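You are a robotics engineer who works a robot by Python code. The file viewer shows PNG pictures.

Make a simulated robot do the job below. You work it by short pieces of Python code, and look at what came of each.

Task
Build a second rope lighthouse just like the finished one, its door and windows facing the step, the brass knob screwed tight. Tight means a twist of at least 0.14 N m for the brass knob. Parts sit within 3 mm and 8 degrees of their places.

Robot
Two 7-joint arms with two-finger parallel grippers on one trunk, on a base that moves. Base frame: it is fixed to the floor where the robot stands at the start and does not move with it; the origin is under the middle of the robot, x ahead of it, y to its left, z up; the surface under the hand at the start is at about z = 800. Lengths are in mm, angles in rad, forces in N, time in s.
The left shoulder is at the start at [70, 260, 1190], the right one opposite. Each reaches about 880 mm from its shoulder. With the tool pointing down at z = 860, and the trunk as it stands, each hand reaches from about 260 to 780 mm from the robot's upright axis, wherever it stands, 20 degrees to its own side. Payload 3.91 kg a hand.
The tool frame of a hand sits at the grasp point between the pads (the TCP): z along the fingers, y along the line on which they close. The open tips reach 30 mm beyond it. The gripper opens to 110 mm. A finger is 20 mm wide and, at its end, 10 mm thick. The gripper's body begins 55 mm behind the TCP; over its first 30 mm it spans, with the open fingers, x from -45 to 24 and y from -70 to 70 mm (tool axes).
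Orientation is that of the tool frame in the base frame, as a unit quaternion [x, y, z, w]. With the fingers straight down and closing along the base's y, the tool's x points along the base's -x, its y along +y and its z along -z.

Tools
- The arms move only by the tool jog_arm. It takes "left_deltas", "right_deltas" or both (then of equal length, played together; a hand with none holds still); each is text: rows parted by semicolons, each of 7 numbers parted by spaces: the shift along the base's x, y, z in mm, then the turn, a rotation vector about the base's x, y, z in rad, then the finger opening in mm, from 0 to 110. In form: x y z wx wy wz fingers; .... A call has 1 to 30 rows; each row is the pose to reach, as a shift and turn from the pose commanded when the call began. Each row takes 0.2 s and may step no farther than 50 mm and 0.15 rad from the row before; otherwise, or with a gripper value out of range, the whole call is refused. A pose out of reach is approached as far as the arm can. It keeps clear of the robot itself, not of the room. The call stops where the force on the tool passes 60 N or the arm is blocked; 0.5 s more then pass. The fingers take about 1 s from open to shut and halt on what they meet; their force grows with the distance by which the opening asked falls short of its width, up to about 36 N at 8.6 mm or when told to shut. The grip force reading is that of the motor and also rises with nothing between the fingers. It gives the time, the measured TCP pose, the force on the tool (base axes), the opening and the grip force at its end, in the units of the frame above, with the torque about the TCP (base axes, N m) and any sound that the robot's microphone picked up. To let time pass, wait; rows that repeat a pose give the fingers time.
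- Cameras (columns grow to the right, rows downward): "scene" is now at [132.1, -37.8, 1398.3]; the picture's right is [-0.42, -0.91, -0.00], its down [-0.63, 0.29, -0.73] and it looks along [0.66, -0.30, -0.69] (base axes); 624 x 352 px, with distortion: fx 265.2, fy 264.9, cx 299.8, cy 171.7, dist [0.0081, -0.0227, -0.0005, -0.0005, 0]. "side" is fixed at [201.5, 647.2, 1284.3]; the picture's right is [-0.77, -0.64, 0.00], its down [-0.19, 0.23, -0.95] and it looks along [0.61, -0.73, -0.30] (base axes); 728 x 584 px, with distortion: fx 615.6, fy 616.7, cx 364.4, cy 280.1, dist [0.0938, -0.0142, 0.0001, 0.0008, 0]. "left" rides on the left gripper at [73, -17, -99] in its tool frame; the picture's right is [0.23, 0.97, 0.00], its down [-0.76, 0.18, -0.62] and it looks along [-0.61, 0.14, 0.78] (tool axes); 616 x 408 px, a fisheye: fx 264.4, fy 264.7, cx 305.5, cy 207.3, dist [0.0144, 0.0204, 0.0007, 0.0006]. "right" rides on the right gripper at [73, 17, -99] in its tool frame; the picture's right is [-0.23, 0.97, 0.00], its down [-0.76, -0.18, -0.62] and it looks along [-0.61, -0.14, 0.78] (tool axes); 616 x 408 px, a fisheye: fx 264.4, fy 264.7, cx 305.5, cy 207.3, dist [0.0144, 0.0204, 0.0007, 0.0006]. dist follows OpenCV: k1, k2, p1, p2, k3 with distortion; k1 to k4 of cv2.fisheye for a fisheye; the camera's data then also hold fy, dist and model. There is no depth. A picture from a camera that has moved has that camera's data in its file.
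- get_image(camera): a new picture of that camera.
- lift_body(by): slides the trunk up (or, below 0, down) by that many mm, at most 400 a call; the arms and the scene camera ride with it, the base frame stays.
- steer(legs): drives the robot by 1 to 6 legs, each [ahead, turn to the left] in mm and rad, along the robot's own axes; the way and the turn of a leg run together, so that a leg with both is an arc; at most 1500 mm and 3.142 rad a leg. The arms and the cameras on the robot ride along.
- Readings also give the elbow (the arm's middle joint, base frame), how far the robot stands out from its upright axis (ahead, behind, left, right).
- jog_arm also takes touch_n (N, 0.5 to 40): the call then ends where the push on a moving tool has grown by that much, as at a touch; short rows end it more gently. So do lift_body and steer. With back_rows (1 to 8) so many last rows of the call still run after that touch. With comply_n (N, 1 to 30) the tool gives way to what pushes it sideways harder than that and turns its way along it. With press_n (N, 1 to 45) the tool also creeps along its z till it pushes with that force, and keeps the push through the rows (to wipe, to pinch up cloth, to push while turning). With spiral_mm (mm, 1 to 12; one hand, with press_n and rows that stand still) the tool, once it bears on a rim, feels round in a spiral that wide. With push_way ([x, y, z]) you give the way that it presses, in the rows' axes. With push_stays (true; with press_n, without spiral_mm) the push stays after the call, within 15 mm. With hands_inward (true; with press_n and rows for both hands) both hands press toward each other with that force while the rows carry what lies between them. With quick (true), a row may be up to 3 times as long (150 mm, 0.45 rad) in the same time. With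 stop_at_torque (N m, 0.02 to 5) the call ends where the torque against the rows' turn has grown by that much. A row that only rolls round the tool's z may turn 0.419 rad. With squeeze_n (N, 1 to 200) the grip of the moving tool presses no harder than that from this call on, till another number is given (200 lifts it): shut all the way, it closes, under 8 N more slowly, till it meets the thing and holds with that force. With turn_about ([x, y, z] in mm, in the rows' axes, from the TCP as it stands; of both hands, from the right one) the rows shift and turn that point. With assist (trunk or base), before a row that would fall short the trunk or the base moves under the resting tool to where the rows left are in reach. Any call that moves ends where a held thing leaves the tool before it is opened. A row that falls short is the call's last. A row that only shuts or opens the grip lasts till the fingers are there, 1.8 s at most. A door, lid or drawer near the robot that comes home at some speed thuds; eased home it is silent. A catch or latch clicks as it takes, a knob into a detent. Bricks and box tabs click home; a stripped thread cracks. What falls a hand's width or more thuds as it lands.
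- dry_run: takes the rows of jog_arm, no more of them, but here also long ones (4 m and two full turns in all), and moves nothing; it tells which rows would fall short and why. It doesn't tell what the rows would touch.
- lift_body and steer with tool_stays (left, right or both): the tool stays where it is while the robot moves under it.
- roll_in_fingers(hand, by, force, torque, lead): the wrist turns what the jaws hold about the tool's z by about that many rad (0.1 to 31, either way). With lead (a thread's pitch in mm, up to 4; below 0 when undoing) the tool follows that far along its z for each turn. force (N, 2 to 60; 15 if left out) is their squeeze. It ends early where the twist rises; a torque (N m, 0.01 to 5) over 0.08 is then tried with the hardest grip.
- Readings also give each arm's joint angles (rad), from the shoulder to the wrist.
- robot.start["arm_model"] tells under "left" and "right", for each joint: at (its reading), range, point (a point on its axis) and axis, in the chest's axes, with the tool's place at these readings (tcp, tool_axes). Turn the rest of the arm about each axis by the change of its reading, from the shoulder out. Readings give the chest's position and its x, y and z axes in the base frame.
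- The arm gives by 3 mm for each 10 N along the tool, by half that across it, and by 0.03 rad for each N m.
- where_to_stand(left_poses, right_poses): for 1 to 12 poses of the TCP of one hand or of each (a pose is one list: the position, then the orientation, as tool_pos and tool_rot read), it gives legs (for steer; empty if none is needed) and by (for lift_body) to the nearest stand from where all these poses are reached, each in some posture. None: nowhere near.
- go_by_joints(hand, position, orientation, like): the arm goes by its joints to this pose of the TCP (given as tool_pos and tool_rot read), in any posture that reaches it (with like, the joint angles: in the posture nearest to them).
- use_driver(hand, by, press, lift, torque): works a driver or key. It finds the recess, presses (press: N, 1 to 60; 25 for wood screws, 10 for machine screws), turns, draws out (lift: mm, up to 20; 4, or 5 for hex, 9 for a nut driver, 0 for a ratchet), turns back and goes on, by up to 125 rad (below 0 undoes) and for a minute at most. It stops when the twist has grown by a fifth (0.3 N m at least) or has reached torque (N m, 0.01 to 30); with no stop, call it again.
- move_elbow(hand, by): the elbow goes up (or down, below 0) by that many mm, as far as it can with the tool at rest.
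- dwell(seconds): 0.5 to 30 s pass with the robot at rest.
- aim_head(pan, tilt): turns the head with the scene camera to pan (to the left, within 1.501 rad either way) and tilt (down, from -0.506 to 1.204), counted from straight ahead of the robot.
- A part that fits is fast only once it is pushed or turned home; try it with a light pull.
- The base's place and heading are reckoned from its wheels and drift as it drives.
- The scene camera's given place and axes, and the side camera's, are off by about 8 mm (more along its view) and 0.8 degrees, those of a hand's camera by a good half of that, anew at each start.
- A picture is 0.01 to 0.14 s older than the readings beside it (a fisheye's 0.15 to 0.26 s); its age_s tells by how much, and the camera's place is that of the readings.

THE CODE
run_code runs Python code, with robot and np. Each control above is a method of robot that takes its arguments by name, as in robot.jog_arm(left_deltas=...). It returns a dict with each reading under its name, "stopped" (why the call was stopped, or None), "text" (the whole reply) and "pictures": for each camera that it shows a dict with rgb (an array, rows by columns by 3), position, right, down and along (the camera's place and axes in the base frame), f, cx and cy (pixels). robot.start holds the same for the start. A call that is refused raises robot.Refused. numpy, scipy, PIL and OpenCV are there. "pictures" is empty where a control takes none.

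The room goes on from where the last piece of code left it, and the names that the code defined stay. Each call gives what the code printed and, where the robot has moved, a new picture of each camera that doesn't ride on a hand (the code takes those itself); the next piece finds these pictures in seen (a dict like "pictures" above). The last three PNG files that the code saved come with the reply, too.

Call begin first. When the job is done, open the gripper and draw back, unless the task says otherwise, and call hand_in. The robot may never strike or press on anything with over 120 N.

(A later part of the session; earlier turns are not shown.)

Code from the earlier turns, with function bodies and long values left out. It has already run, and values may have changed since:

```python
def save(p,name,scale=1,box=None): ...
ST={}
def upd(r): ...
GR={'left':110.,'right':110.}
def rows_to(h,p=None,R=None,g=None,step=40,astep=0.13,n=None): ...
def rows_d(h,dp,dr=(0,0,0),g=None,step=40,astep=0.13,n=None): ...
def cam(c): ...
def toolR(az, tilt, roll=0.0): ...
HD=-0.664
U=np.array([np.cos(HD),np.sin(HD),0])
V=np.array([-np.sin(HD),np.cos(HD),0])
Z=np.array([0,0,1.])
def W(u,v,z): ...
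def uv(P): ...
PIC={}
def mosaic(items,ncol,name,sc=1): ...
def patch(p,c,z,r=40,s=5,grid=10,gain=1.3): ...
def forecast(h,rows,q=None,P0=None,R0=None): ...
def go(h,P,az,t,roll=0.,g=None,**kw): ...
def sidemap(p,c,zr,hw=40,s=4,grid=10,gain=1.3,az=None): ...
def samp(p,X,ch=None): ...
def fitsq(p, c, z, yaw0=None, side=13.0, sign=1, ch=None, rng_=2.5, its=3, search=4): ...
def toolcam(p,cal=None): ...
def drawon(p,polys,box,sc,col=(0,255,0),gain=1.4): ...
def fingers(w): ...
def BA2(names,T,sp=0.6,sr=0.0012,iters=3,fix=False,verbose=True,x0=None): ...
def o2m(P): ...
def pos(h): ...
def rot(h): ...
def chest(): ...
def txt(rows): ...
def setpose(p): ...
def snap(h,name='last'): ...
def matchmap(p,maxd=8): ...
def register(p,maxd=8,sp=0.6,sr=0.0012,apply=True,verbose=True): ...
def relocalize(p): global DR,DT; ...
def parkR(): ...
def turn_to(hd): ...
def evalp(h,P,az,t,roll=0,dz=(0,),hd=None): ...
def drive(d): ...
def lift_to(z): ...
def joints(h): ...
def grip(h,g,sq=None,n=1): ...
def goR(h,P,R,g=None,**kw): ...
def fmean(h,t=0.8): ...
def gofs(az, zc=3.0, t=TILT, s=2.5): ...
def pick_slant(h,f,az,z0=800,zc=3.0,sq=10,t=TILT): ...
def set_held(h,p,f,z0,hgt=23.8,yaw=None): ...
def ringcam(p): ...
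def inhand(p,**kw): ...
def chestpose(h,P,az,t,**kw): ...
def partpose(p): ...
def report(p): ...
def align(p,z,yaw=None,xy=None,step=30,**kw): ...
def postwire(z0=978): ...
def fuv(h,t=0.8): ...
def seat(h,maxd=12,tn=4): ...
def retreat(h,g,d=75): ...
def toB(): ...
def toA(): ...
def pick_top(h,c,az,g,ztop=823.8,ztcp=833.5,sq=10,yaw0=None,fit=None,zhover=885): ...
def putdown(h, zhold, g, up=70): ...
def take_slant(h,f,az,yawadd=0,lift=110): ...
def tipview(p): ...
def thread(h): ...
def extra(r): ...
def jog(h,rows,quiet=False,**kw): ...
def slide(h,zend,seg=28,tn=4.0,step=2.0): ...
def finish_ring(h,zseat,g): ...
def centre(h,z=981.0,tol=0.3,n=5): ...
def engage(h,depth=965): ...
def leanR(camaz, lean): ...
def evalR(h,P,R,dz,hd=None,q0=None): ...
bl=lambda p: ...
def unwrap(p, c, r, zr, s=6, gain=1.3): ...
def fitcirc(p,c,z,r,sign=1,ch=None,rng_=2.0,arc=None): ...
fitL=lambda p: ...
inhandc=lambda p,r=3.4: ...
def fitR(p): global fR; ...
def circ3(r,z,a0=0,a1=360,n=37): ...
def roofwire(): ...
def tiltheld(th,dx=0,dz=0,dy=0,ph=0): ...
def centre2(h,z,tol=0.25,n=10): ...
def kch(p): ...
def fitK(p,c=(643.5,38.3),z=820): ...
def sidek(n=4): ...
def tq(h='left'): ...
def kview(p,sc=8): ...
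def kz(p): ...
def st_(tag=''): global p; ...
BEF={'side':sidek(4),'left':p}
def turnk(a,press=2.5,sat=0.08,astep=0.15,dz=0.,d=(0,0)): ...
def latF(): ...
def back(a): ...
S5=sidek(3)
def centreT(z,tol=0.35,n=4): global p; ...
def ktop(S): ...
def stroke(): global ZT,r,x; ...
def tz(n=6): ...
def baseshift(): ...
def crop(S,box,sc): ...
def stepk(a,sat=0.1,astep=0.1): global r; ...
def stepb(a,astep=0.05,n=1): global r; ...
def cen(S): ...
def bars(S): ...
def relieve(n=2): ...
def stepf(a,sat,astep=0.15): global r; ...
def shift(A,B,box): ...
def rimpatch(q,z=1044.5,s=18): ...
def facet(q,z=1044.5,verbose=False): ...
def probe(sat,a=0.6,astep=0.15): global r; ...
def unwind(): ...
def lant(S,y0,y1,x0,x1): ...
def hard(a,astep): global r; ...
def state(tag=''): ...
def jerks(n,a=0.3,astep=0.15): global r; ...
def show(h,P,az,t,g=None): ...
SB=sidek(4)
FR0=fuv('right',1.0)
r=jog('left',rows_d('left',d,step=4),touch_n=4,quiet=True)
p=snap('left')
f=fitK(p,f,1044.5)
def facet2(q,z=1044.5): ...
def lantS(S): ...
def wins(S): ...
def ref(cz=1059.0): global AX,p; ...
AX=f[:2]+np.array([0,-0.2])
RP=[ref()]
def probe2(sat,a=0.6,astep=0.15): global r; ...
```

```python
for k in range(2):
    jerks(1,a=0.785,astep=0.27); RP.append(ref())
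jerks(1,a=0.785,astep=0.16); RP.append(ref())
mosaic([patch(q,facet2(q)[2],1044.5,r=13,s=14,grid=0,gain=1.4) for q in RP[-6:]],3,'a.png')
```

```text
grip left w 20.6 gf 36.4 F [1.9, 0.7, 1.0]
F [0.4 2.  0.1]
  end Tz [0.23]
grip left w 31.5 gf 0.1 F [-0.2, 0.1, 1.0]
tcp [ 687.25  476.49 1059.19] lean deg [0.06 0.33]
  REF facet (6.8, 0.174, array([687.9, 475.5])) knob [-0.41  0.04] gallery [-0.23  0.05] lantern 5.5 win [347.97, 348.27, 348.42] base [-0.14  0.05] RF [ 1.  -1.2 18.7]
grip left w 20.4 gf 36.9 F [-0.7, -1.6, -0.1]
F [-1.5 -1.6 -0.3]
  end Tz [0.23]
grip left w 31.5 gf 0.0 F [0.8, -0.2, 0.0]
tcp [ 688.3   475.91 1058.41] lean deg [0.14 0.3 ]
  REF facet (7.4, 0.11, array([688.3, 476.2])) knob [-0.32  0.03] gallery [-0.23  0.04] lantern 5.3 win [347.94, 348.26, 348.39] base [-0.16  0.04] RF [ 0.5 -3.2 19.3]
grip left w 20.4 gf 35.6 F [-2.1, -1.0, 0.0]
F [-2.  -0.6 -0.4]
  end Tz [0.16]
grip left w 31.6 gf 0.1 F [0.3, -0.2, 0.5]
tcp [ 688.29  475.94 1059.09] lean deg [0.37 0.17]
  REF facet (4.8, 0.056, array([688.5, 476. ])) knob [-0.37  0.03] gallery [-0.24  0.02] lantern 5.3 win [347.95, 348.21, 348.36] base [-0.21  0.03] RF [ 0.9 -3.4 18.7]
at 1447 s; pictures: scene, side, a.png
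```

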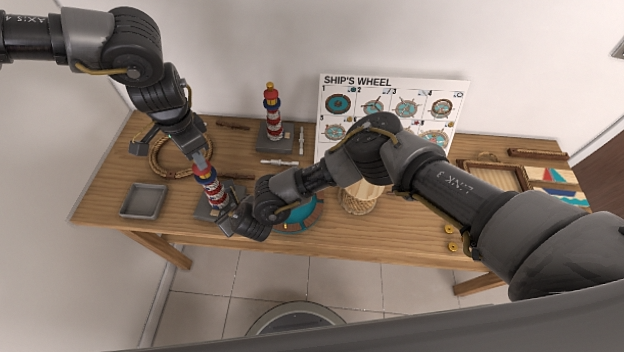

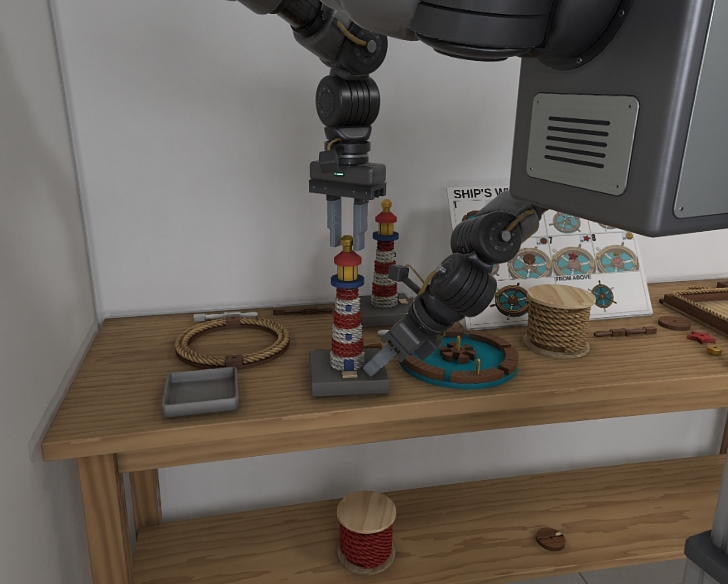

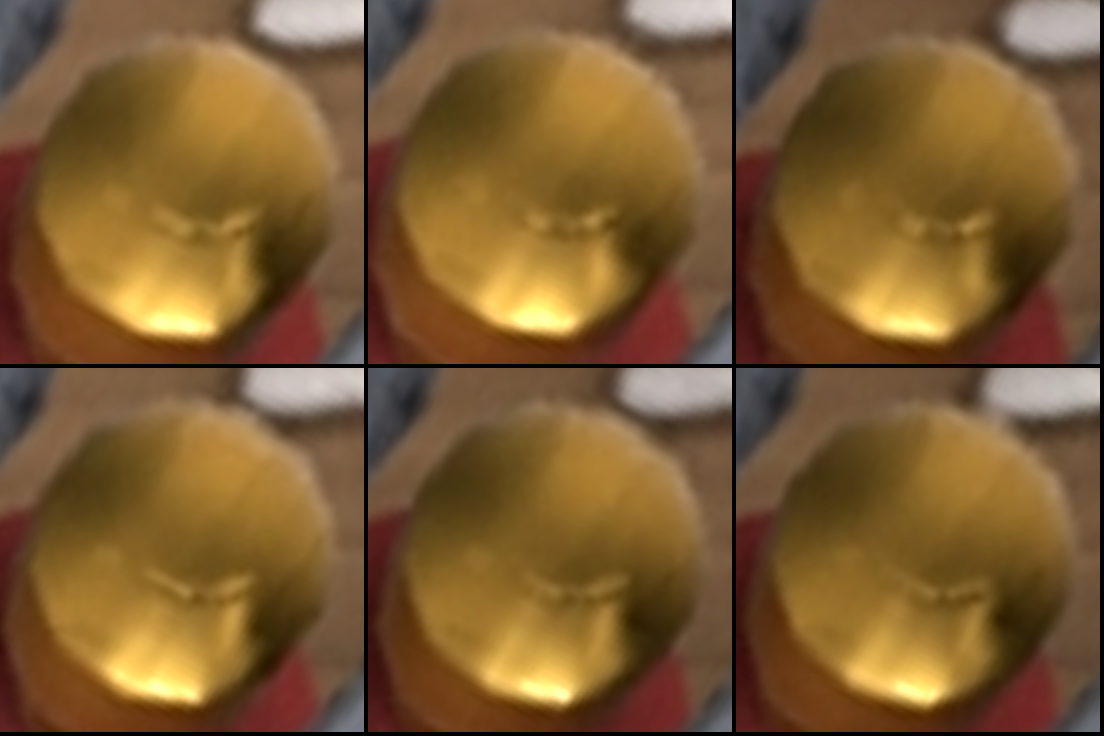

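```python
grip('left',50)
jog('left',rows_d('left',(0,0,58),step=15),quiet=True)
pl=snap('left','b2'); register(pl)
r=jog('right',rows_d('right',(0,0,8),step=1.5),quiet=True); print(uv(pos('right')).round(1),ST['right_force'])
r=jog('right',rows_d('right',W(-10,-10,20),step=8),quiet=True); print(uv(pos('right')).round(1),ST['right_force'])
go('right',(586,412,880),0.9,0.7,g=0,step=20)
go('right',(586,412,835.5),0.9,0.7,step=6,touch_n=4)
pr=snap('right','rb'); register(pr); print(uv(pr['tp']))
save(pr,'a.png',1.5)
save(patch(pl,(692.3,469.5),826,r=80,s=5,grid=10,gain=1.5),'b.png')
```

```text
grip left w 49.5 gf 0.0 F [0.0, 0.4, -0.4]
reg n 56 inl 37 med 0.34 d uvz [-0.16 -0.22  0.22] mrad [-0.3  0.1 -0.3]
[644.6 424.9 856.7] [0.2, 1.2, 2.3]
[636.3 413.1 875.8] [-0.3, 0.7, -0.2]
right uv [586.  413.5 879.9] elb [ 650.   91. 1170.] fc [ 651.   91. 1173.] q [ 1.07 -0.15 -2.04  1.58 -0.53 -1.04 -0.98] F [-0.4, -0.6, 0.6] w 0.2
right uv [584.5 411.  834.2] elb [ 636.   95. 1151.] fc [ 637.  101. 1161.] q [ 1.02 -0.17 -2.14  1.47 -0.35 -0.98 -1.09] F [-0.2, 0.7, -0.3] w 0.2
numpy/_core/fromnumeric.py:3860: RuntimeWarning: Mean of empty slice.
  return _methods._mean(a, axis=axis, dtype=dtype,
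numpy/_core/_methods.py:144: RuntimeWarning: invalid value encountered in scalar divide
  ret = ret.dtype.type(ret / rcount)
reg n 0 inl 0 med nan d uvz [0. 0. 0.] mrad [0. 0. 0.]
[584.202 412.175 835.472]
at 1456 s; pictures: scene, side, a.png, b.png
```

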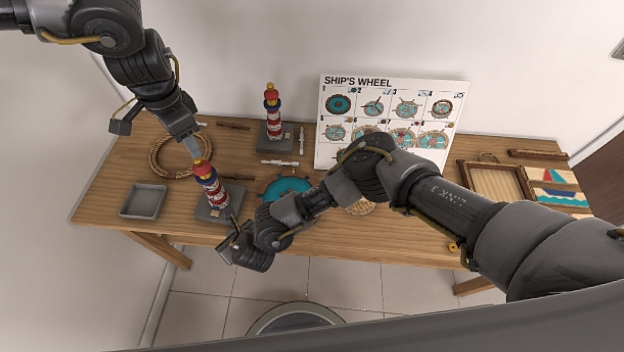

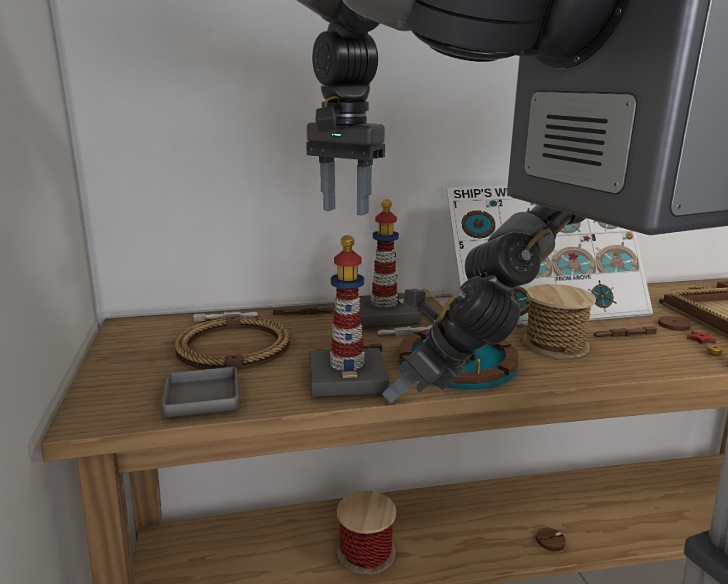

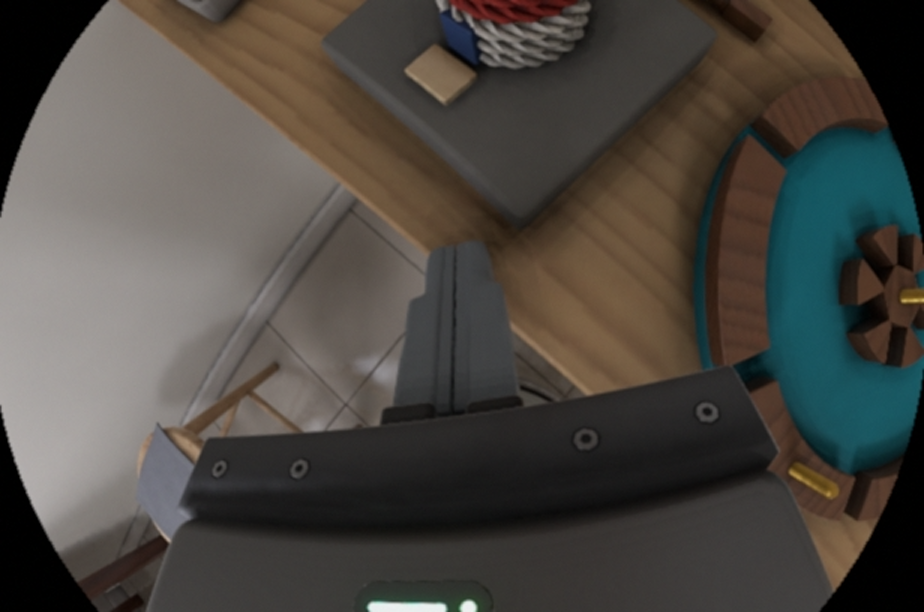

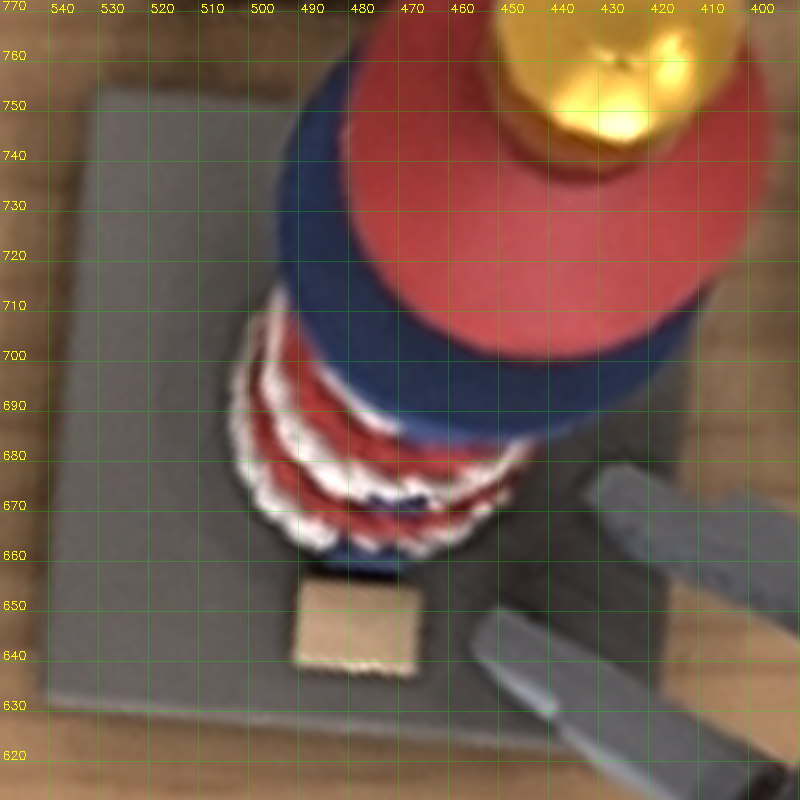

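```python
def plate(q,c0=(690,472),y0=-2.5):
    ch=(q['rgb'][...,0].astype(float)-q['rgb'][...,2])/(q['rgb'].astype(float).mean(2)+10)
    c=np.array(c0,float); y=np.radians(y0)
    for it,rg in enumerate((12,5,3)):
        A=[];b=[]
        for a,ts in ((np.pi/2,np.linspace(-50,50,21)),(np.pi,np.linspace(-50,15,14))):
            N=np.array([np.cos(a+y),np.sin(a+y)]); T=np.array([-N[1],N[0]]); n=np.linspace(-rg,rg,61)
            for t in ts:
                X=c+T*t+N*(61.5+n)[:,None]; s=samp(q,X[:,0:1]*U+X[:,1:2]*V+826*Z,ch); g=np.clip(np.diff(s),0,None)**3
                A.append([N[0],N[1],-t]); b.append((g*(n[1:]+n[:-1])/2).sum()/g.sum())
        A=np.array(A);b=np.array(b); d=np.linalg.lstsq(A,b,rcond=None)[0]; w=1/(1+((b-A@d)/0.7)**2); d=np.linalg.lstsq(A*w[:,None],b*w,rcond=None)[0]
        c+=d[:2]; y+=d[2]
    return np.r_[c,np.degrees(y)].round(2)
PL0=plate(PIC['tip2']); print('orig',PL0,plate(PIC['tip1']),'now',plate(pl))
FR0=fuv('right',1.0)
r=jog('right',rows_d('right',W(16,0,0),step=1.5),touch_n=3,quiet=True); print(uv(pos('right')).round(1))
def lookp():
    q=snap('left','b2'); register(q,verbose=False); e=plate(q)-PL0; print('plate off',e.round(2),'RF',(uv(np.array(ST['right_mean force']))-FR0).round(1),uv(pos('right')).round(1)); return e
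e=lookp()
for k in range(5):
    if e[0]>-0.6: break
    d=min(3.0,max(1.0,-e[0]*1.1))
    r=jog('right',rows_d('right',W(d,0,0),step=0.5),touch_n=15,quiet=True); e=lookp()
    if r['stopped']: break
```

```text
orig [690.68 470.54  -0.17] [690.61 470.72  -0.15] now [686.83 476.16  -5.12]
  STOP stopped in row 11 (right hand): the force on the tool changed by as much as [597.7 410.7 835.1] [0.4, 0.1, 0.3]
[597.7 410.7 835.1]
plate off [-3.83  5.92 -4.9 ] RF [-0.7 -1.1 -0. ] [598.8 410.9 835.5]
plate off [-4.28  5.63 -4.88] RF [-5.8 -2.6 -0.6] [599.2 410.7 835.6]
plate off [-3.35  5.61 -4.32] RF [-7.9 -3.  -0.4] [599.7 410.1 835.9]
plate off [-1.52  6.05 -3.22] RF [-8.7 -4.3  2.5] [602.6 409.3 836. ]
plate off [-1.16  6.07 -2.99] RF [-9.4 -4.7  1.9] [603.4 409.2 836.1]
plate off [ 0.46  6.37 -2.15] RF [-8.7 -5.4  2. ] [604.  409.4 835.6]
at 1470 s; pictures: scene, side
```

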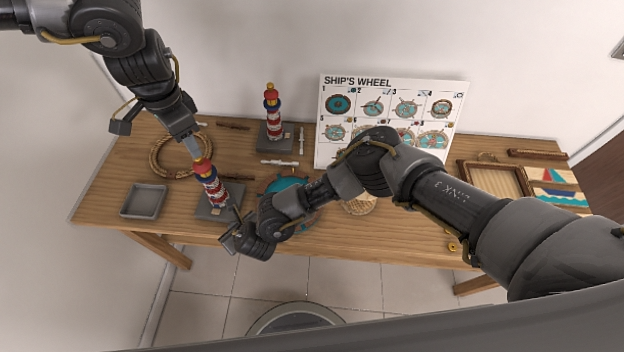

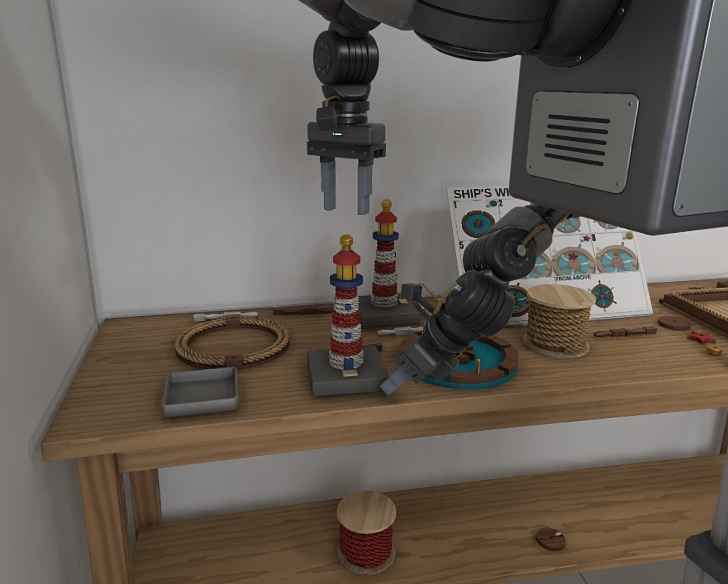

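```python
jog('right',rows_d('right',W(-14,0,0),step=3),quiet=True)
e=lookp()
go('right',(580,380,905),0.9,0.7,step=15)
go('right',(600,260,1000),0.9,0.7)
go('right',(620,100,1120),0.7,0.4,g=40)
e=lookp()
print(ST['left_joint angles'],ST['chest position'])
for az,t in ((-1.3,0.6),(-0.9,0.7),(-0.6,0.7)):
    evalp('left',(650,565,836),az,t,dz=(1260,1320,1380))
    rows=rows_to('left',W(630,600,1000),toolR(HD+az,t),0,40,0.13)
```

```text
plate off [ 1.1   6.88 -2.02] RF [-0.5 -0.9 -0.1] [596.3 411.2 835.4]
right uv [581.3 380.3 907.1] elb [ 657.   55. 1162.] fc [ 660.   54. 1159.] q [ 1.06 -0.04 -1.94  1.77 -0.65 -1.14 -0.98] F [-0.3, 0.7, -0.7] w 0.2
right uv [598.3 259.4 994.7] elb [ 706.   13. 1232.] fc [ 708.   16. 1238.] q [ 1.27  0.09 -1.87  2.27 -1.44 -1.14 -0.11] F [-0.5, -0.4, 0.2] w 0.2
DRY: right hand would fall short: row 4, 5, 6 (row 4: joint 3, 4 at its end (1 is at the shoulder); short by 31.0 mm and 0.052 rad; the last pose is in reach with the trunk moved by -250.0 mm; with assist the robot looks for a place from which the rows are in reach)
Traceback (most recent call last):
  File "code158", line 5, in <module>
    go('right',(620,100,1120),0.7,0.4,g=40)
    ~~^^^^^^^^^^^^^^^^^^^^^^^^^^^^^^^^^^^^^
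  File "code19", line 10, in go
    return goR(h,W(*P),toolR(HD+az,t,roll),g,**kw)
  File "code40", line 6, in goR
    print('DRY:',d['text']); raise RuntimeError('not in reach')
                             ^^^^^^^^^^^^^^^^^^^^^^^^^^^^^^^^^^
RuntimeError: not in reach
at 1475 s; pictures: scene, side
```

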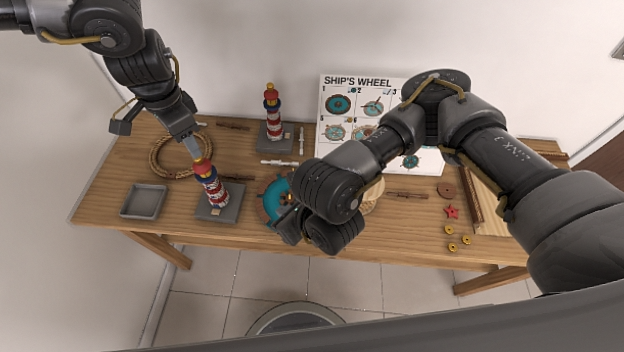

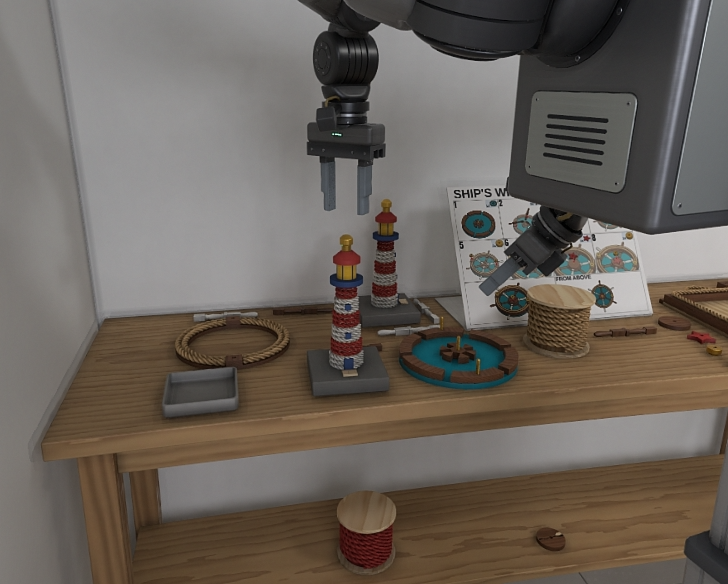

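```python
e=lookp()
print(ST['left_joint angles'],ST['chest position'])
for az,t in ((-1.3,0.6),(-0.9,0.7),(-0.6,0.7)):
    evalp('left',(650,565,836),az,t,dz=(1260,1320,1380))
def chain(h,wps):
    q=np.array(ST[h+'_joint angles']); P0=pos(h); R0=rot(h)
    for P,az,t in wps:
        P1=W(*P); R1=toolR(HD+az,t); d=P1-P0; dr=(R1*R0.inv()).as_rotvec(); n=int(max(np.linalg.norm(d)/40,np.linalg.norm(dr)/0.13))+1
        rows=[list(d*(i+1)/n)+list(dr*(i+1)/n)+[0] for i in range(n)]
        q,E,M=forecast(h,rows,q,P0,R0); print(P,az,t,'rows',n,'margin',M.min().round(2),'q',q.round(2),'elb',uv(E[-1,3]).round(),'max v',(E[:,3:6]@V).max(0).round()); P0,R0=P1,R1
chain('left',[((680,520,1150),0.8,0.0),((670,580,1120),-0.8,0.2),((630,600,1000),-0.9,0.7),((640,585,880),-0.9,0.7),((645,570,836),-0.9,0.7)])
```

```text
plate off [ 1.04  6.64 -2.04] RF [-0.6 -1.1 -0.5] [598.5 259.6 994.5]
[1.911, 0.438, -2.037, 1.869, -1.173, 0.199, 2.042] [295.8, 1.6, 1355.8]
left (650, 565, 836) -1.3 0.6
     z1260 m0.62 elb[ 419.  781. 1182.] j5[ 601.  695. 1063.] q[ 1.3  0.9 -1.9  1.6 -0.6  0.2 -2.4]
     z1320 m0.57 elb[ 435.  764. 1214.] j5[ 600.  693. 1063.] q[ 1.2  0.9 -2.   1.5 -0.5  0.3 -2.4]
     z1380 m0.48 elb[ 442.  740. 1229.] j5[ 601.  689. 1065.] q[ 1.1  0.8 -1.9  1.3 -0.5  0.3 -2.5]
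left (650, 565, 836) -0.9 0.7
     z1260 m0.73 elb[ 353.  796. 1139.] j5[ 543.  701. 1040.] q[ 1.   1.1 -1.5  1.8 -0.5 -0.  -2.2]
     z1320 m0.79 elb[ 374.  782. 1182.] j5[ 542.  697. 1042.] q[ 1.   1.  -1.7  1.6 -0.3  0.  -2.2]
     z1380 m0.73 elb[ 386.  760. 1206.] j5[ 541.  693. 1044.] q[ 0.9  0.9 -1.7  1.5 -0.3  0.1 -2.3]
left (650, 565, 836) -0.6 0.7
     z1260 m0.62 elb[ 293.  759. 1041.] j5[ 515.  687. 1027.] q[ 0.4  0.9 -0.6  1.9 -0.8 -0.4 -2.1]
     z1320 m0.78 elb[ 303.  759. 1104.] j5[ 511.  682. 1029.] q[ 0.4  0.9 -0.9  1.7 -0.6 -0.3 -2.2]
     z1380 m0.89 elb[ 358.  761. 1190.] j5[ 510.  674. 1036.] q[ 0.7  0.9 -1.6  1.6 -0.2 -0.2 -2.1]
(680, 520, 1150) 0.8 0.0 rows 13 margin 0.3 q [ 2.08  0.49 -2.2   1.91 -1.08  0.3   0.37] elb [ 517.  671. 1508.] max v [671. 510. 520.]
(670, 580, 1120) -0.8 0.2 rows 13 margin 0.19 q [ 2.12  0.72 -2.38  1.97 -0.83  0.18 -1.4 ] elb [ 459.  737. 1491.] max v [737. 610. 607.]
(630, 600, 1000) -0.9 0.7 rows 4 margin 0.16 q [ 1.71  1.11 -2.41  1.93 -0.22  0.1  -1.97] elb [ 363.  814. 1359.] max v [814. 729. 696.]
(640, 585, 880) -0.9 0.7 rows 4 margin 0.16 q [ 1.36  0.92 -2.38  1.66  0.04  0.1  -2.02] elb [ 419.  782. 1281.] max v [808. 725. 692.]
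(645, 570, 836) -0.9 0.7 rows 2 margin 0.19 q [ 1.23  0.83 -2.36  1.54  0.11  0.1  -2.01] elb [ 436.  762. 1245.] max v [773. 706. 673.]
at 1476 s; pictures: scene, side
```

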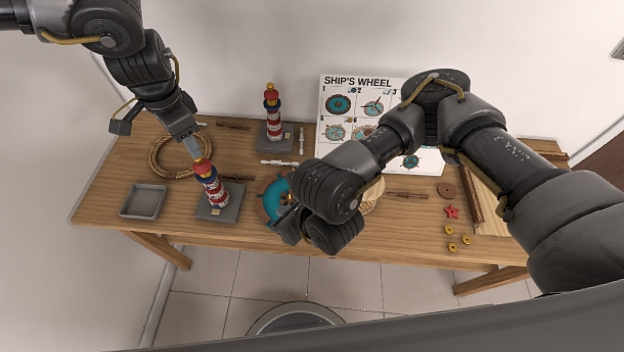

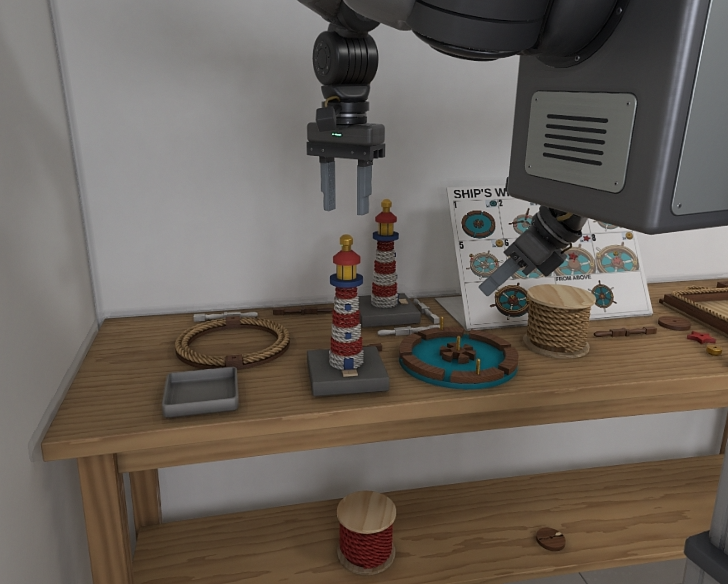

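```python
go('left',(680,520,1150),0.8,0.0,g=0)
go('left',(670,580,1120),-0.8,0.2)
go('left',(650,585,1000),-0.9,0.5)
go('left',(657,580,885),-0.9,0.6,step=25)
q=snap('left','b3'); register(q); print(uv(q['tp']))
save(q,'a.png',1.5); save(patch(q,(692.3,490),826,r=90,s=4.5,grid=10,gain=1.5),'b.png')
```

```text
left uv [ 678.9  519.6 1151.5] elb [ 516.  675. 1506.] fc [ 517.  671. 1508.] q [ 2.07  0.5  -2.18  1.92 -1.1   0.3   0.38] F [0.0, -1.0, 0.4] w 0.0
left uv [ 669.   578.7 1120.6] elb [ 454.  755. 1458.] fc [ 458.  739. 1488.] q [ 2.    0.79 -2.16  1.96 -1.    0.14 -1.44] F [-0.2, -1.4, 0.3] w 0.0
left uv [650.5 583.6 999.9] elb [ 403.  800. 1347.] fc [ 405.  798. 1357.] q [ 1.6   1.01 -2.11  1.92 -0.6  -0.01 -1.86] F [-0.1, 0.1, -0.4] w 0.0
left uv [656.  582.3 885.1] elb [ 417.  784. 1271.] fc [ 417.  779. 1270.] q [ 1.29  0.92 -2.12  1.66 -0.26  0.04 -2.05] F [0.4, -0.6, -0.7] w 0.0
reg n 12 inl 10 med 0.38 d uvz [ 0.65 -0.34  0.43] mrad [-0.5 -0.4 -0.3]
[656.236 581.251 884.225]
at 1486 s; pictures: scene, side, a.png, b.png
```

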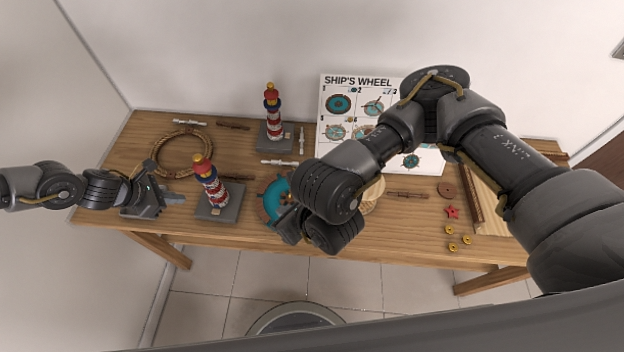

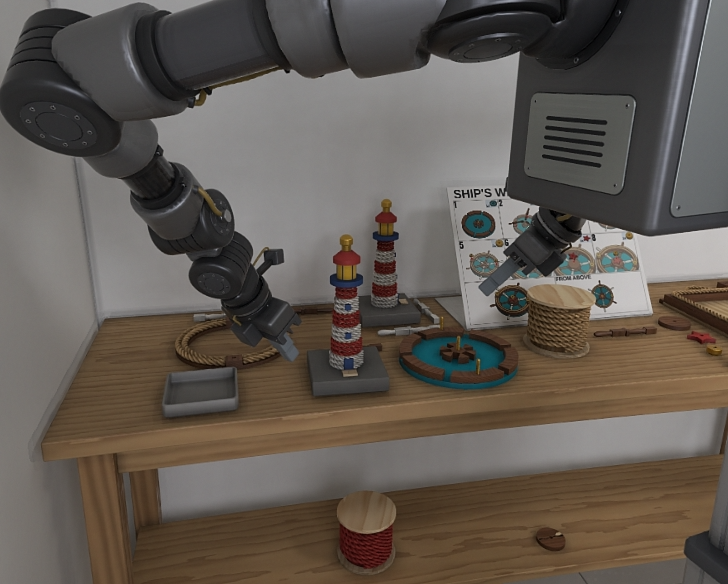

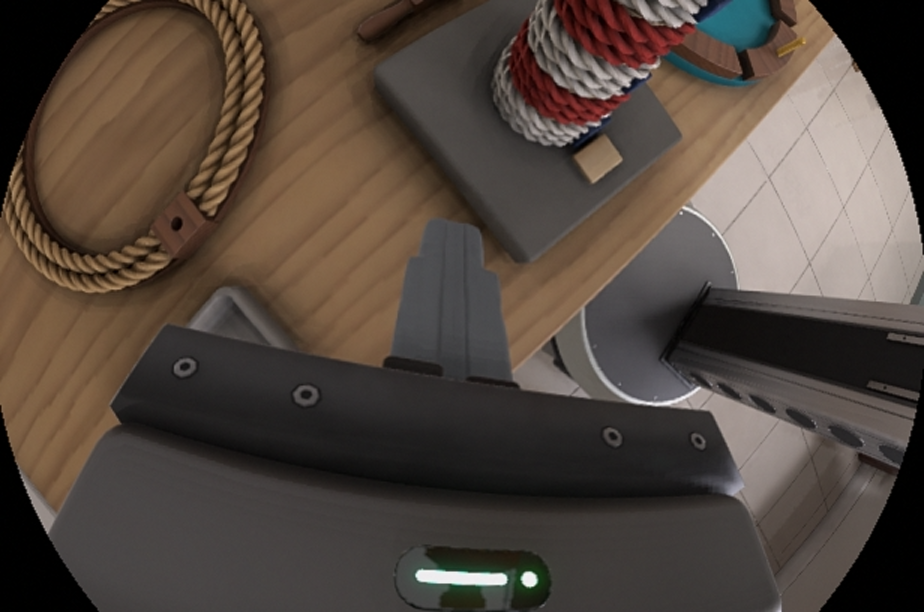

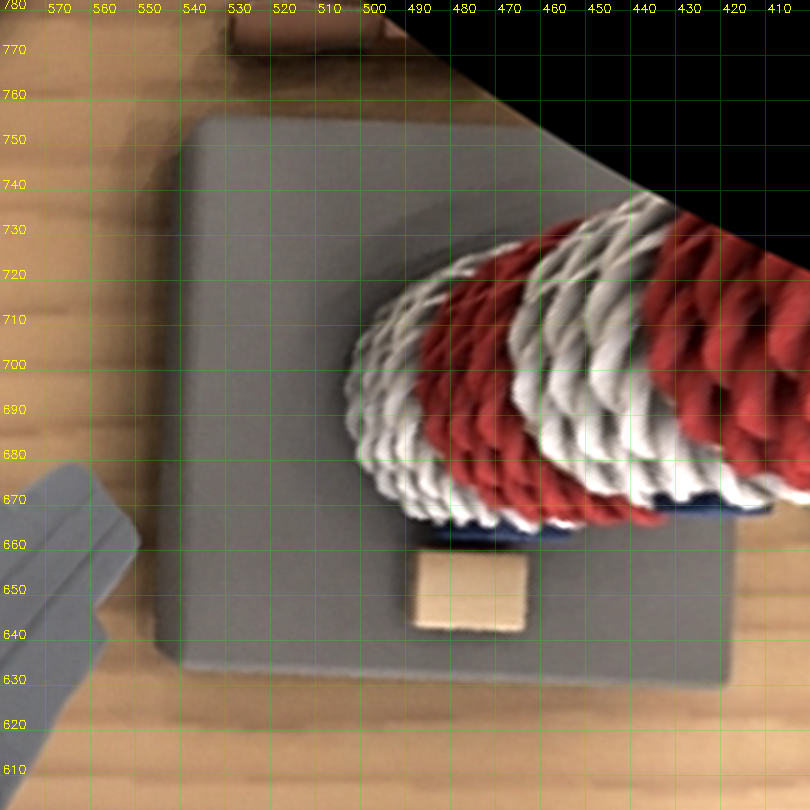

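```python
def gal(S):
    b=np.clip(S[272:292,325:372,2]-S[272:292,325:372,0]-12,0,None).sum(0); return (b*np.arange(325,372)).sum()/b.sum()
G0=gal(S5); print('tower off px',round(gal(sidek(2))-G0,2))
go('left',(657,578,837),-0.9,0.6,step=6,touch_n=4)
FL0=fuv('left',1.0)
r=jog('left',rows_d('left',W(0,-18,0),step=1.5),touch_n=3,quiet=True); print(uv(pos('left')).round(1))
for k in range(8):
    S=sidek(2); off=(gal(S)-G0)*1.47; print('tower off mm',round(off,2),'door',wins(S)[2],'F',(fuv('left',0.6)-FL0).round(1),uv(pos('left')).round(1))
    if off>-0.7: break
    r=jog('left',rows_d('left',W(0,-min(3.0,max(0.8,-off*0.8)),0),step=0.5),touch_n=18,quiet=True)
    if r['stopped']: break
jog('left',rows_d('left',W(0,14,0),step=3),quiet=True)
S=sidek(2); print('tower off mm',round((gal(S)-G0)*1.47,2))
```

```text
tower off px -4.31
left uv [658.9 579.7 836.8] elb [ 427.  764. 1236.] fc [ 428.  765. 1237.] q [ 1.17  0.86 -2.11  1.52 -0.18  0.08 -2.08] F [0.3, -0.1, 0.2] w 0.0
  STOP stopped in row 12 (left hand): the force on the tool changed by as much as  [657.8 564.8 836. ] [-0.2, 0.4, 0.1]
[657.8 564.8 836. ]
tower off mm -6.17 door 348.17 F [-0.5 -0.3 -0.2] [658.  564.8 836. ]
tower off mm -6.24 door 348.17 F [0.9 4.2 1.8] [657.8 564.6 836.1]
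tower off mm -5.22 door 349.47 F [-1.2  8.3  1.5] [656.  562.4 838.7]
tower off mm -4.06 door 350.41 F [-2.1  8.   1.7] [656.2 559.6 837.8]
tower off mm -1.67 door 352.41 F [-2.8  8.5  2.9] [654.7 556.6 839.1]
tower off mm -1.1 door 353.05 F [-4.3 10.6  5.8] [654.5 556.  839.1]
tower off mm -0.93 door 353.06 F [-3.8 11.1  5.4] [654.5 556.  839.1]
tower off mm -1.01 door 353.04 F [-3.7 10.5  5.2] [654.6 555.9 839.1]
tower off mm 1.28
at 1508 s; pictures: scene, side
```

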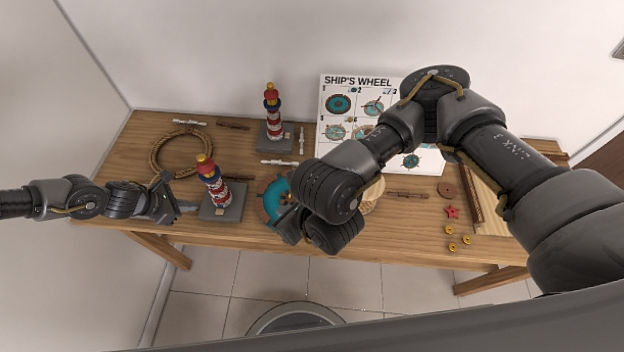

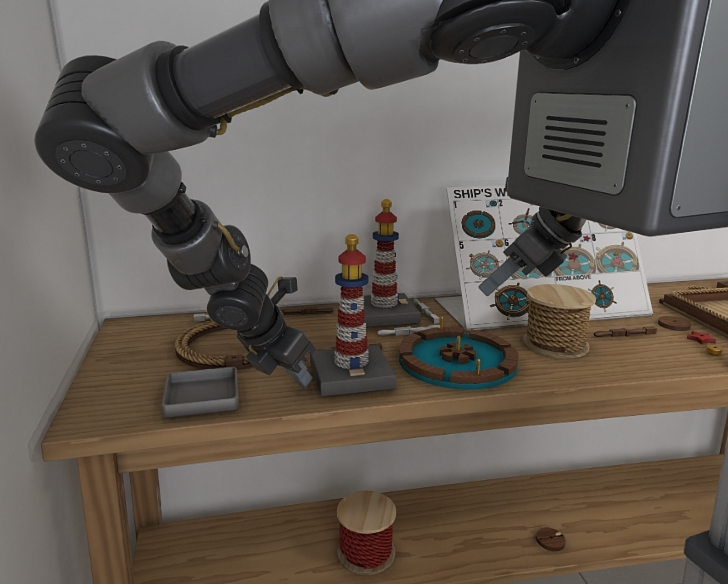

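```python
go('left',(655,585,885),-0.9,0.6,step=12)
go('left',(640,590,1000),-0.9,0.5,g=60)
q1=snap('left','f1'); register(q1)
print(ST['left_joint angles'])
chain('left',[((560,560,1000),-0.5,0.9),((540,485,1000),0.0,1.0)])
save(q1,'a.png',1.5)
```

```text
left uv [656.  585.5 884.9] elb [ 410.  786. 1266.] fc [ 412.  783. 1268.] q [ 1.26  0.94 -2.09  1.66 -0.28  0.04 -2.06] F [-0.1, 0.4, 0.7] w 0.0
left uv [638.2 590.5 999. ] elb [ 383.  807. 1343.] fc [ 386.  804. 1342.] q [ 1.57  1.06 -2.06  1.94 -0.62 -0.03 -1.89] F [0.7, 0.5, -0.1] w 59.8
reg n 46 inl 32 med 0.44 d uvz [ 0.22 -1.57  0.26] mrad [-2.2  0.5 -1.1]
[1.567, 1.059, -2.065, 1.941, -0.623, -0.028, -1.894]
(560, 560, 1000) -0.5 0.9 rows 5 margin 0.23 q [ 1.16  1.34 -2.1   2.28  0.17 -0.38 -2.08] elb [ 267.  827. 1296.] max v [827. 699. 659.]
(540, 485, 1000) 0.0 1.0 rows 4 margin 0.0 q [ 0.15  0.78 -1.45  2.51  1.41 -0.83 -3.  ] elb [ 240.  701. 1069.] max v [821. 652. 596.]
at 1511 s; pictures: scene, side, a.png
```

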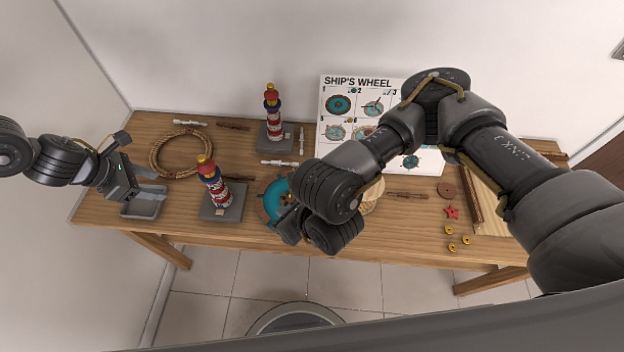

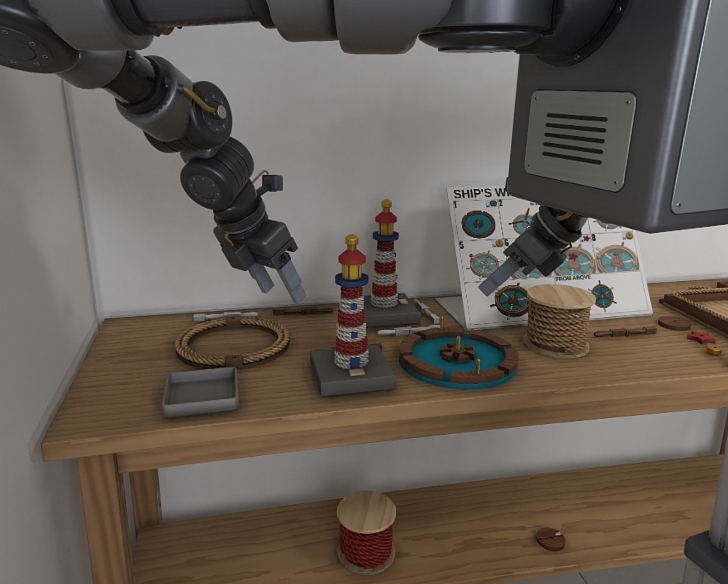

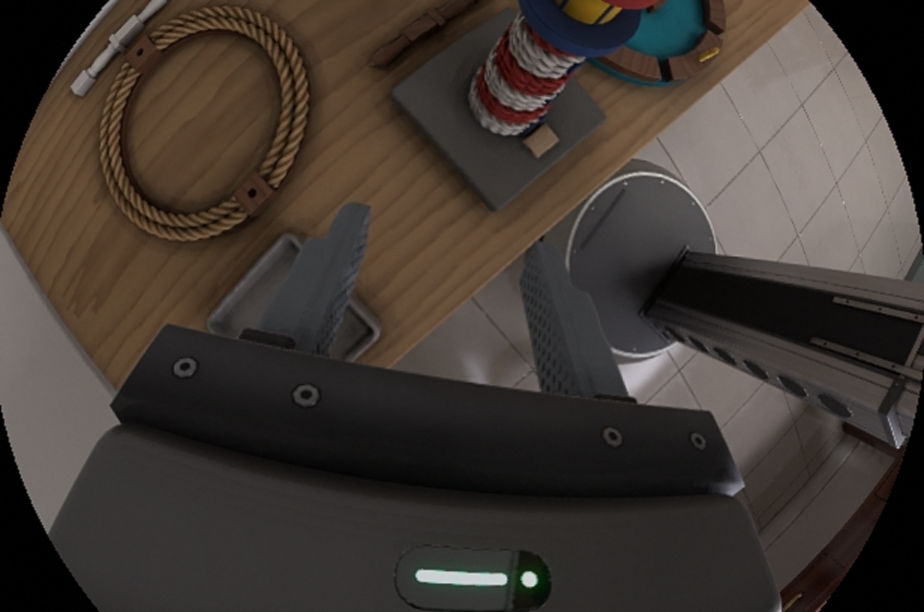

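```python
go('left',(665,590,1130),-0.8,0.2)
go('left',(680,520,1160),0.8,0.0)
go('left',(691,470,1135),2.44,0.0)
q2=snap('left','f2'); register(q2); print('plate off',(plate(q2)-PL0).round(2))
SF=sidek(8)
def winsA(S):
    b=S[...,2]-S[...,0]; o=[]
    for (y0,y1) in ((304,310),(333,338),(359,368)):
        w=np.clip(b[y0:y1,344:366]-8,0,None).mean(0); o.append(round(float((w*np.arange(344,366)).sum()/w.sum()),2))
    return o
def stepx(S):
    w=np.clip(S[370:377,340:370,0]-75,0,None).mean(0); return round(float((w*np.arange(340,370)).sum()/w.sum()),2)
for nm,S in (('before knob',BEF['side']),('now',SF)): print(nm,'windows/door',winsA(S),'step',stepx(S),'gallery',round(gal(S),2),'lantern',lant(S,267,277,337,366)[-1])
sd=dict(cam('side'),rgb=SF.astype(np.uint8))
mosaic([crop(SF,(305,190,420,402),5),patch(q2,(692.3,469.5),826,r=75,s=5,grid=10,gain=1.5)],2,'a.png')
```

```text
left uv [ 667.2  589.5 1130.7] elb [ 448.  768. 1442.] fc [ 443.  767. 1440.] q [ 1.95  0.84 -2.02  1.95 -1.13  0.15 -1.47] F [-0.1, -0.4, -0.2] w 59.8
left uv [ 678.   521.6 1160.6] elb [ 516.  683. 1488.] fc [ 519.  691. 1465.] q [ 2.02  0.54 -2.04  1.9  -1.24  0.3   0.33] F [-0.2, 0.7, -0.1] w 59.8
left uv [ 692.1  469.2 1134.5] elb [ 551.  645. 1470.] fc [ 552.  656. 1452.] q [ 1.95  0.41 -2.02  1.86 -1.2   0.26  2.08] F [-0.2, 0.3, -0.9] w 59.8
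reg n 56 inl 36 med 0.56 d uvz [-0.08 -0.41 -0.5 ] mrad [-0.8  0.9  0.6]
plate off [ 1.49 -2.69  1.51]
before knob windows/door [352.07, 352.57, 353.11] step 354.93 gallery 351.02 lantern 9.0
now windows/door [353.49, 354.0, 354.52] step 356.2 gallery 351.75 lantern 10.6
at 1520 s; pictures: scene, side, a.png
```

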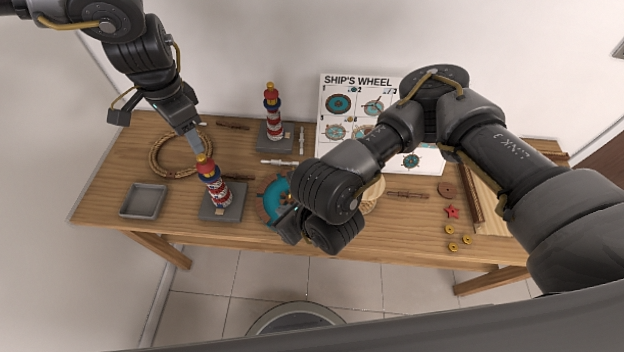

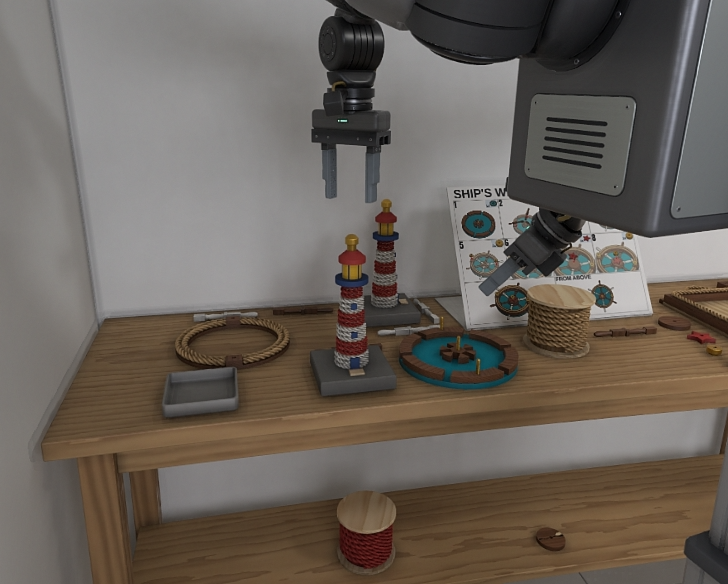

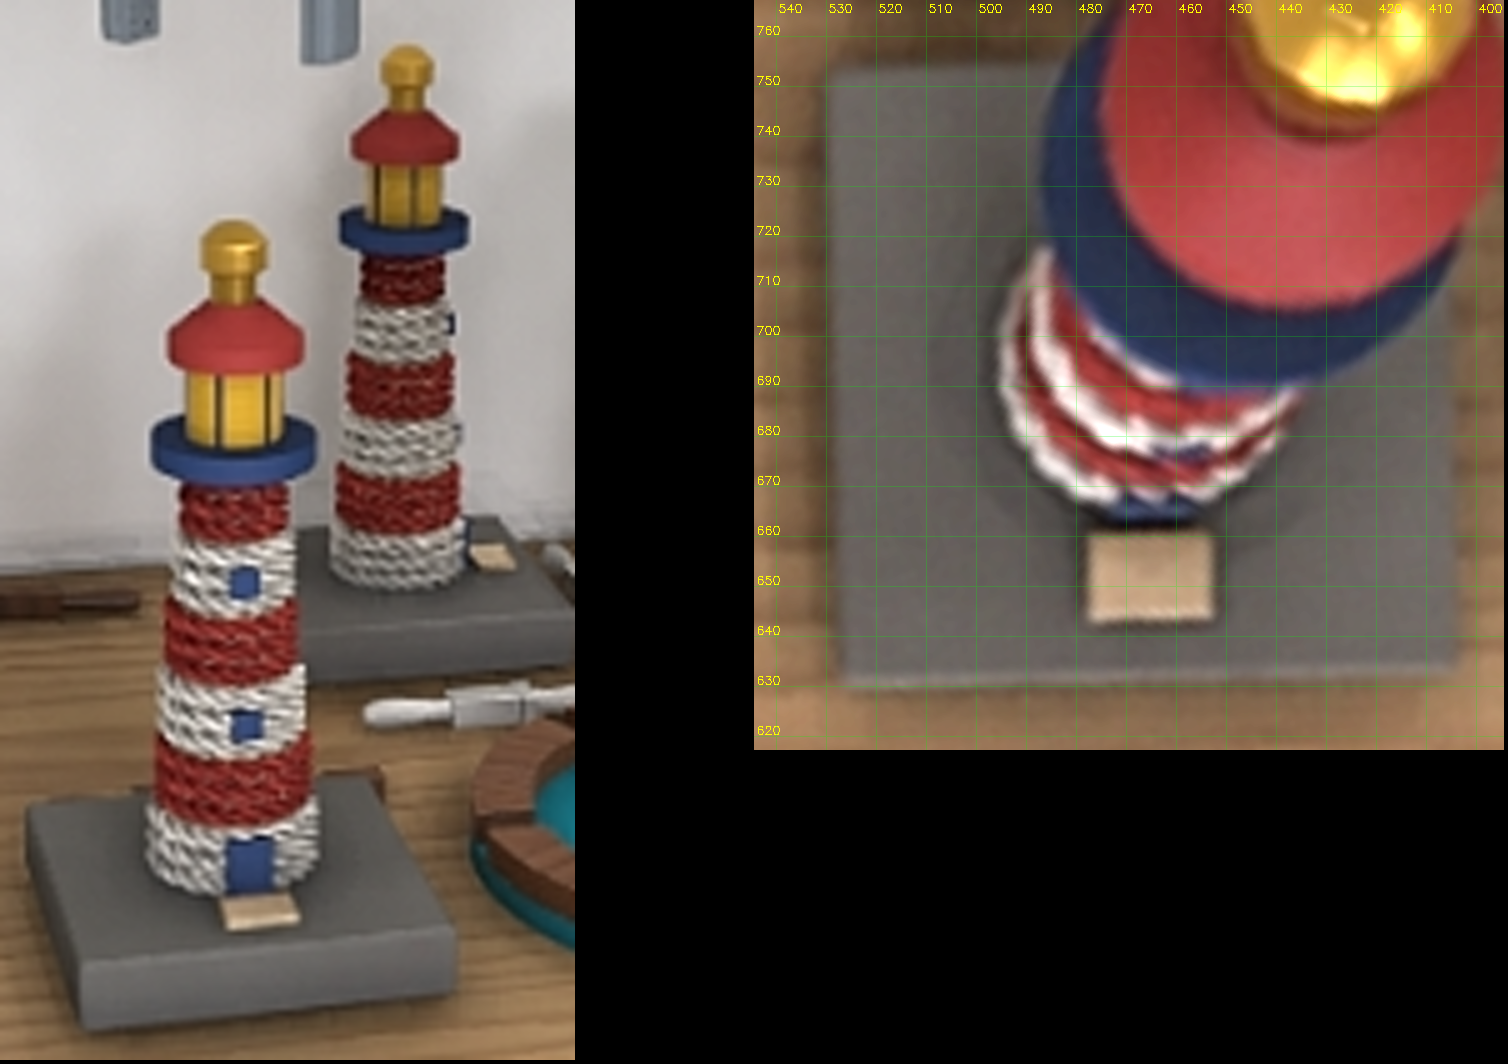

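```python
go('left',(620,520,1200),2.44,0.0,g=70)
grip('right',70)
try:
    go('right',(620,200,1040),0.9,0.6)
except RuntimeError as e: print('right stays',e)
upd(robot.dwell(seconds=5))
SG=sidek(6)
for nm,box in (('knob',(344,231,359,249)),('gallery',(332,273,370,291)),('base',(305,368,400,402))): print(nm,shift(SF,SG,box))
print(winsA(SG),lant(SG,267,277,337,366)[-1],ST['left_force'],ST['right_force'])
sd=dict(cam('side')); sd['rgb']=SG.astype(np.uint8)
a=sidemap(sd,(693.8,467.5),(795,1065),hw=45,s=3.5,grid=0,gain=1.5); b=sidemap(sd,(958.5,347.6),(795,1065),hw=45,s=3.5,grid=0,gain=1.5)
mosaic([a,b],2,'a.png')
```

```text
left uv [ 619.   519.6 1197.5] elb [ 476.  705. 1525.] fc [ 477.  707. 1515.] q [ 2.17  0.62 -2.04  2.16 -1.22  0.33  2.14] F [0.2, 0.4, -0.5] w 69.5
grip right w 70.0 gf 0.1 F [-0.3, -0.6, 0.2]
right uv [ 620.   198.8 1040.2] elb [ 732.  -22. 1352.] fc [ 729.  -39. 1298.] q [ 1.6   0.19 -2.03  2.45 -1.19 -0.93 -0.1 ] F [0.3, 0.2, -0.1] w 70.0
knob [-0.03 -0.01]
gallery [-0.08  0.02]
base [-0.01  0.01]
[353.5, 353.99, 354.52] 10.6 [-0.1, 0.2, -0.5] [-0.7, 0.1, 0.8]
at 1528 s; pictures: scene, side, a.png
```

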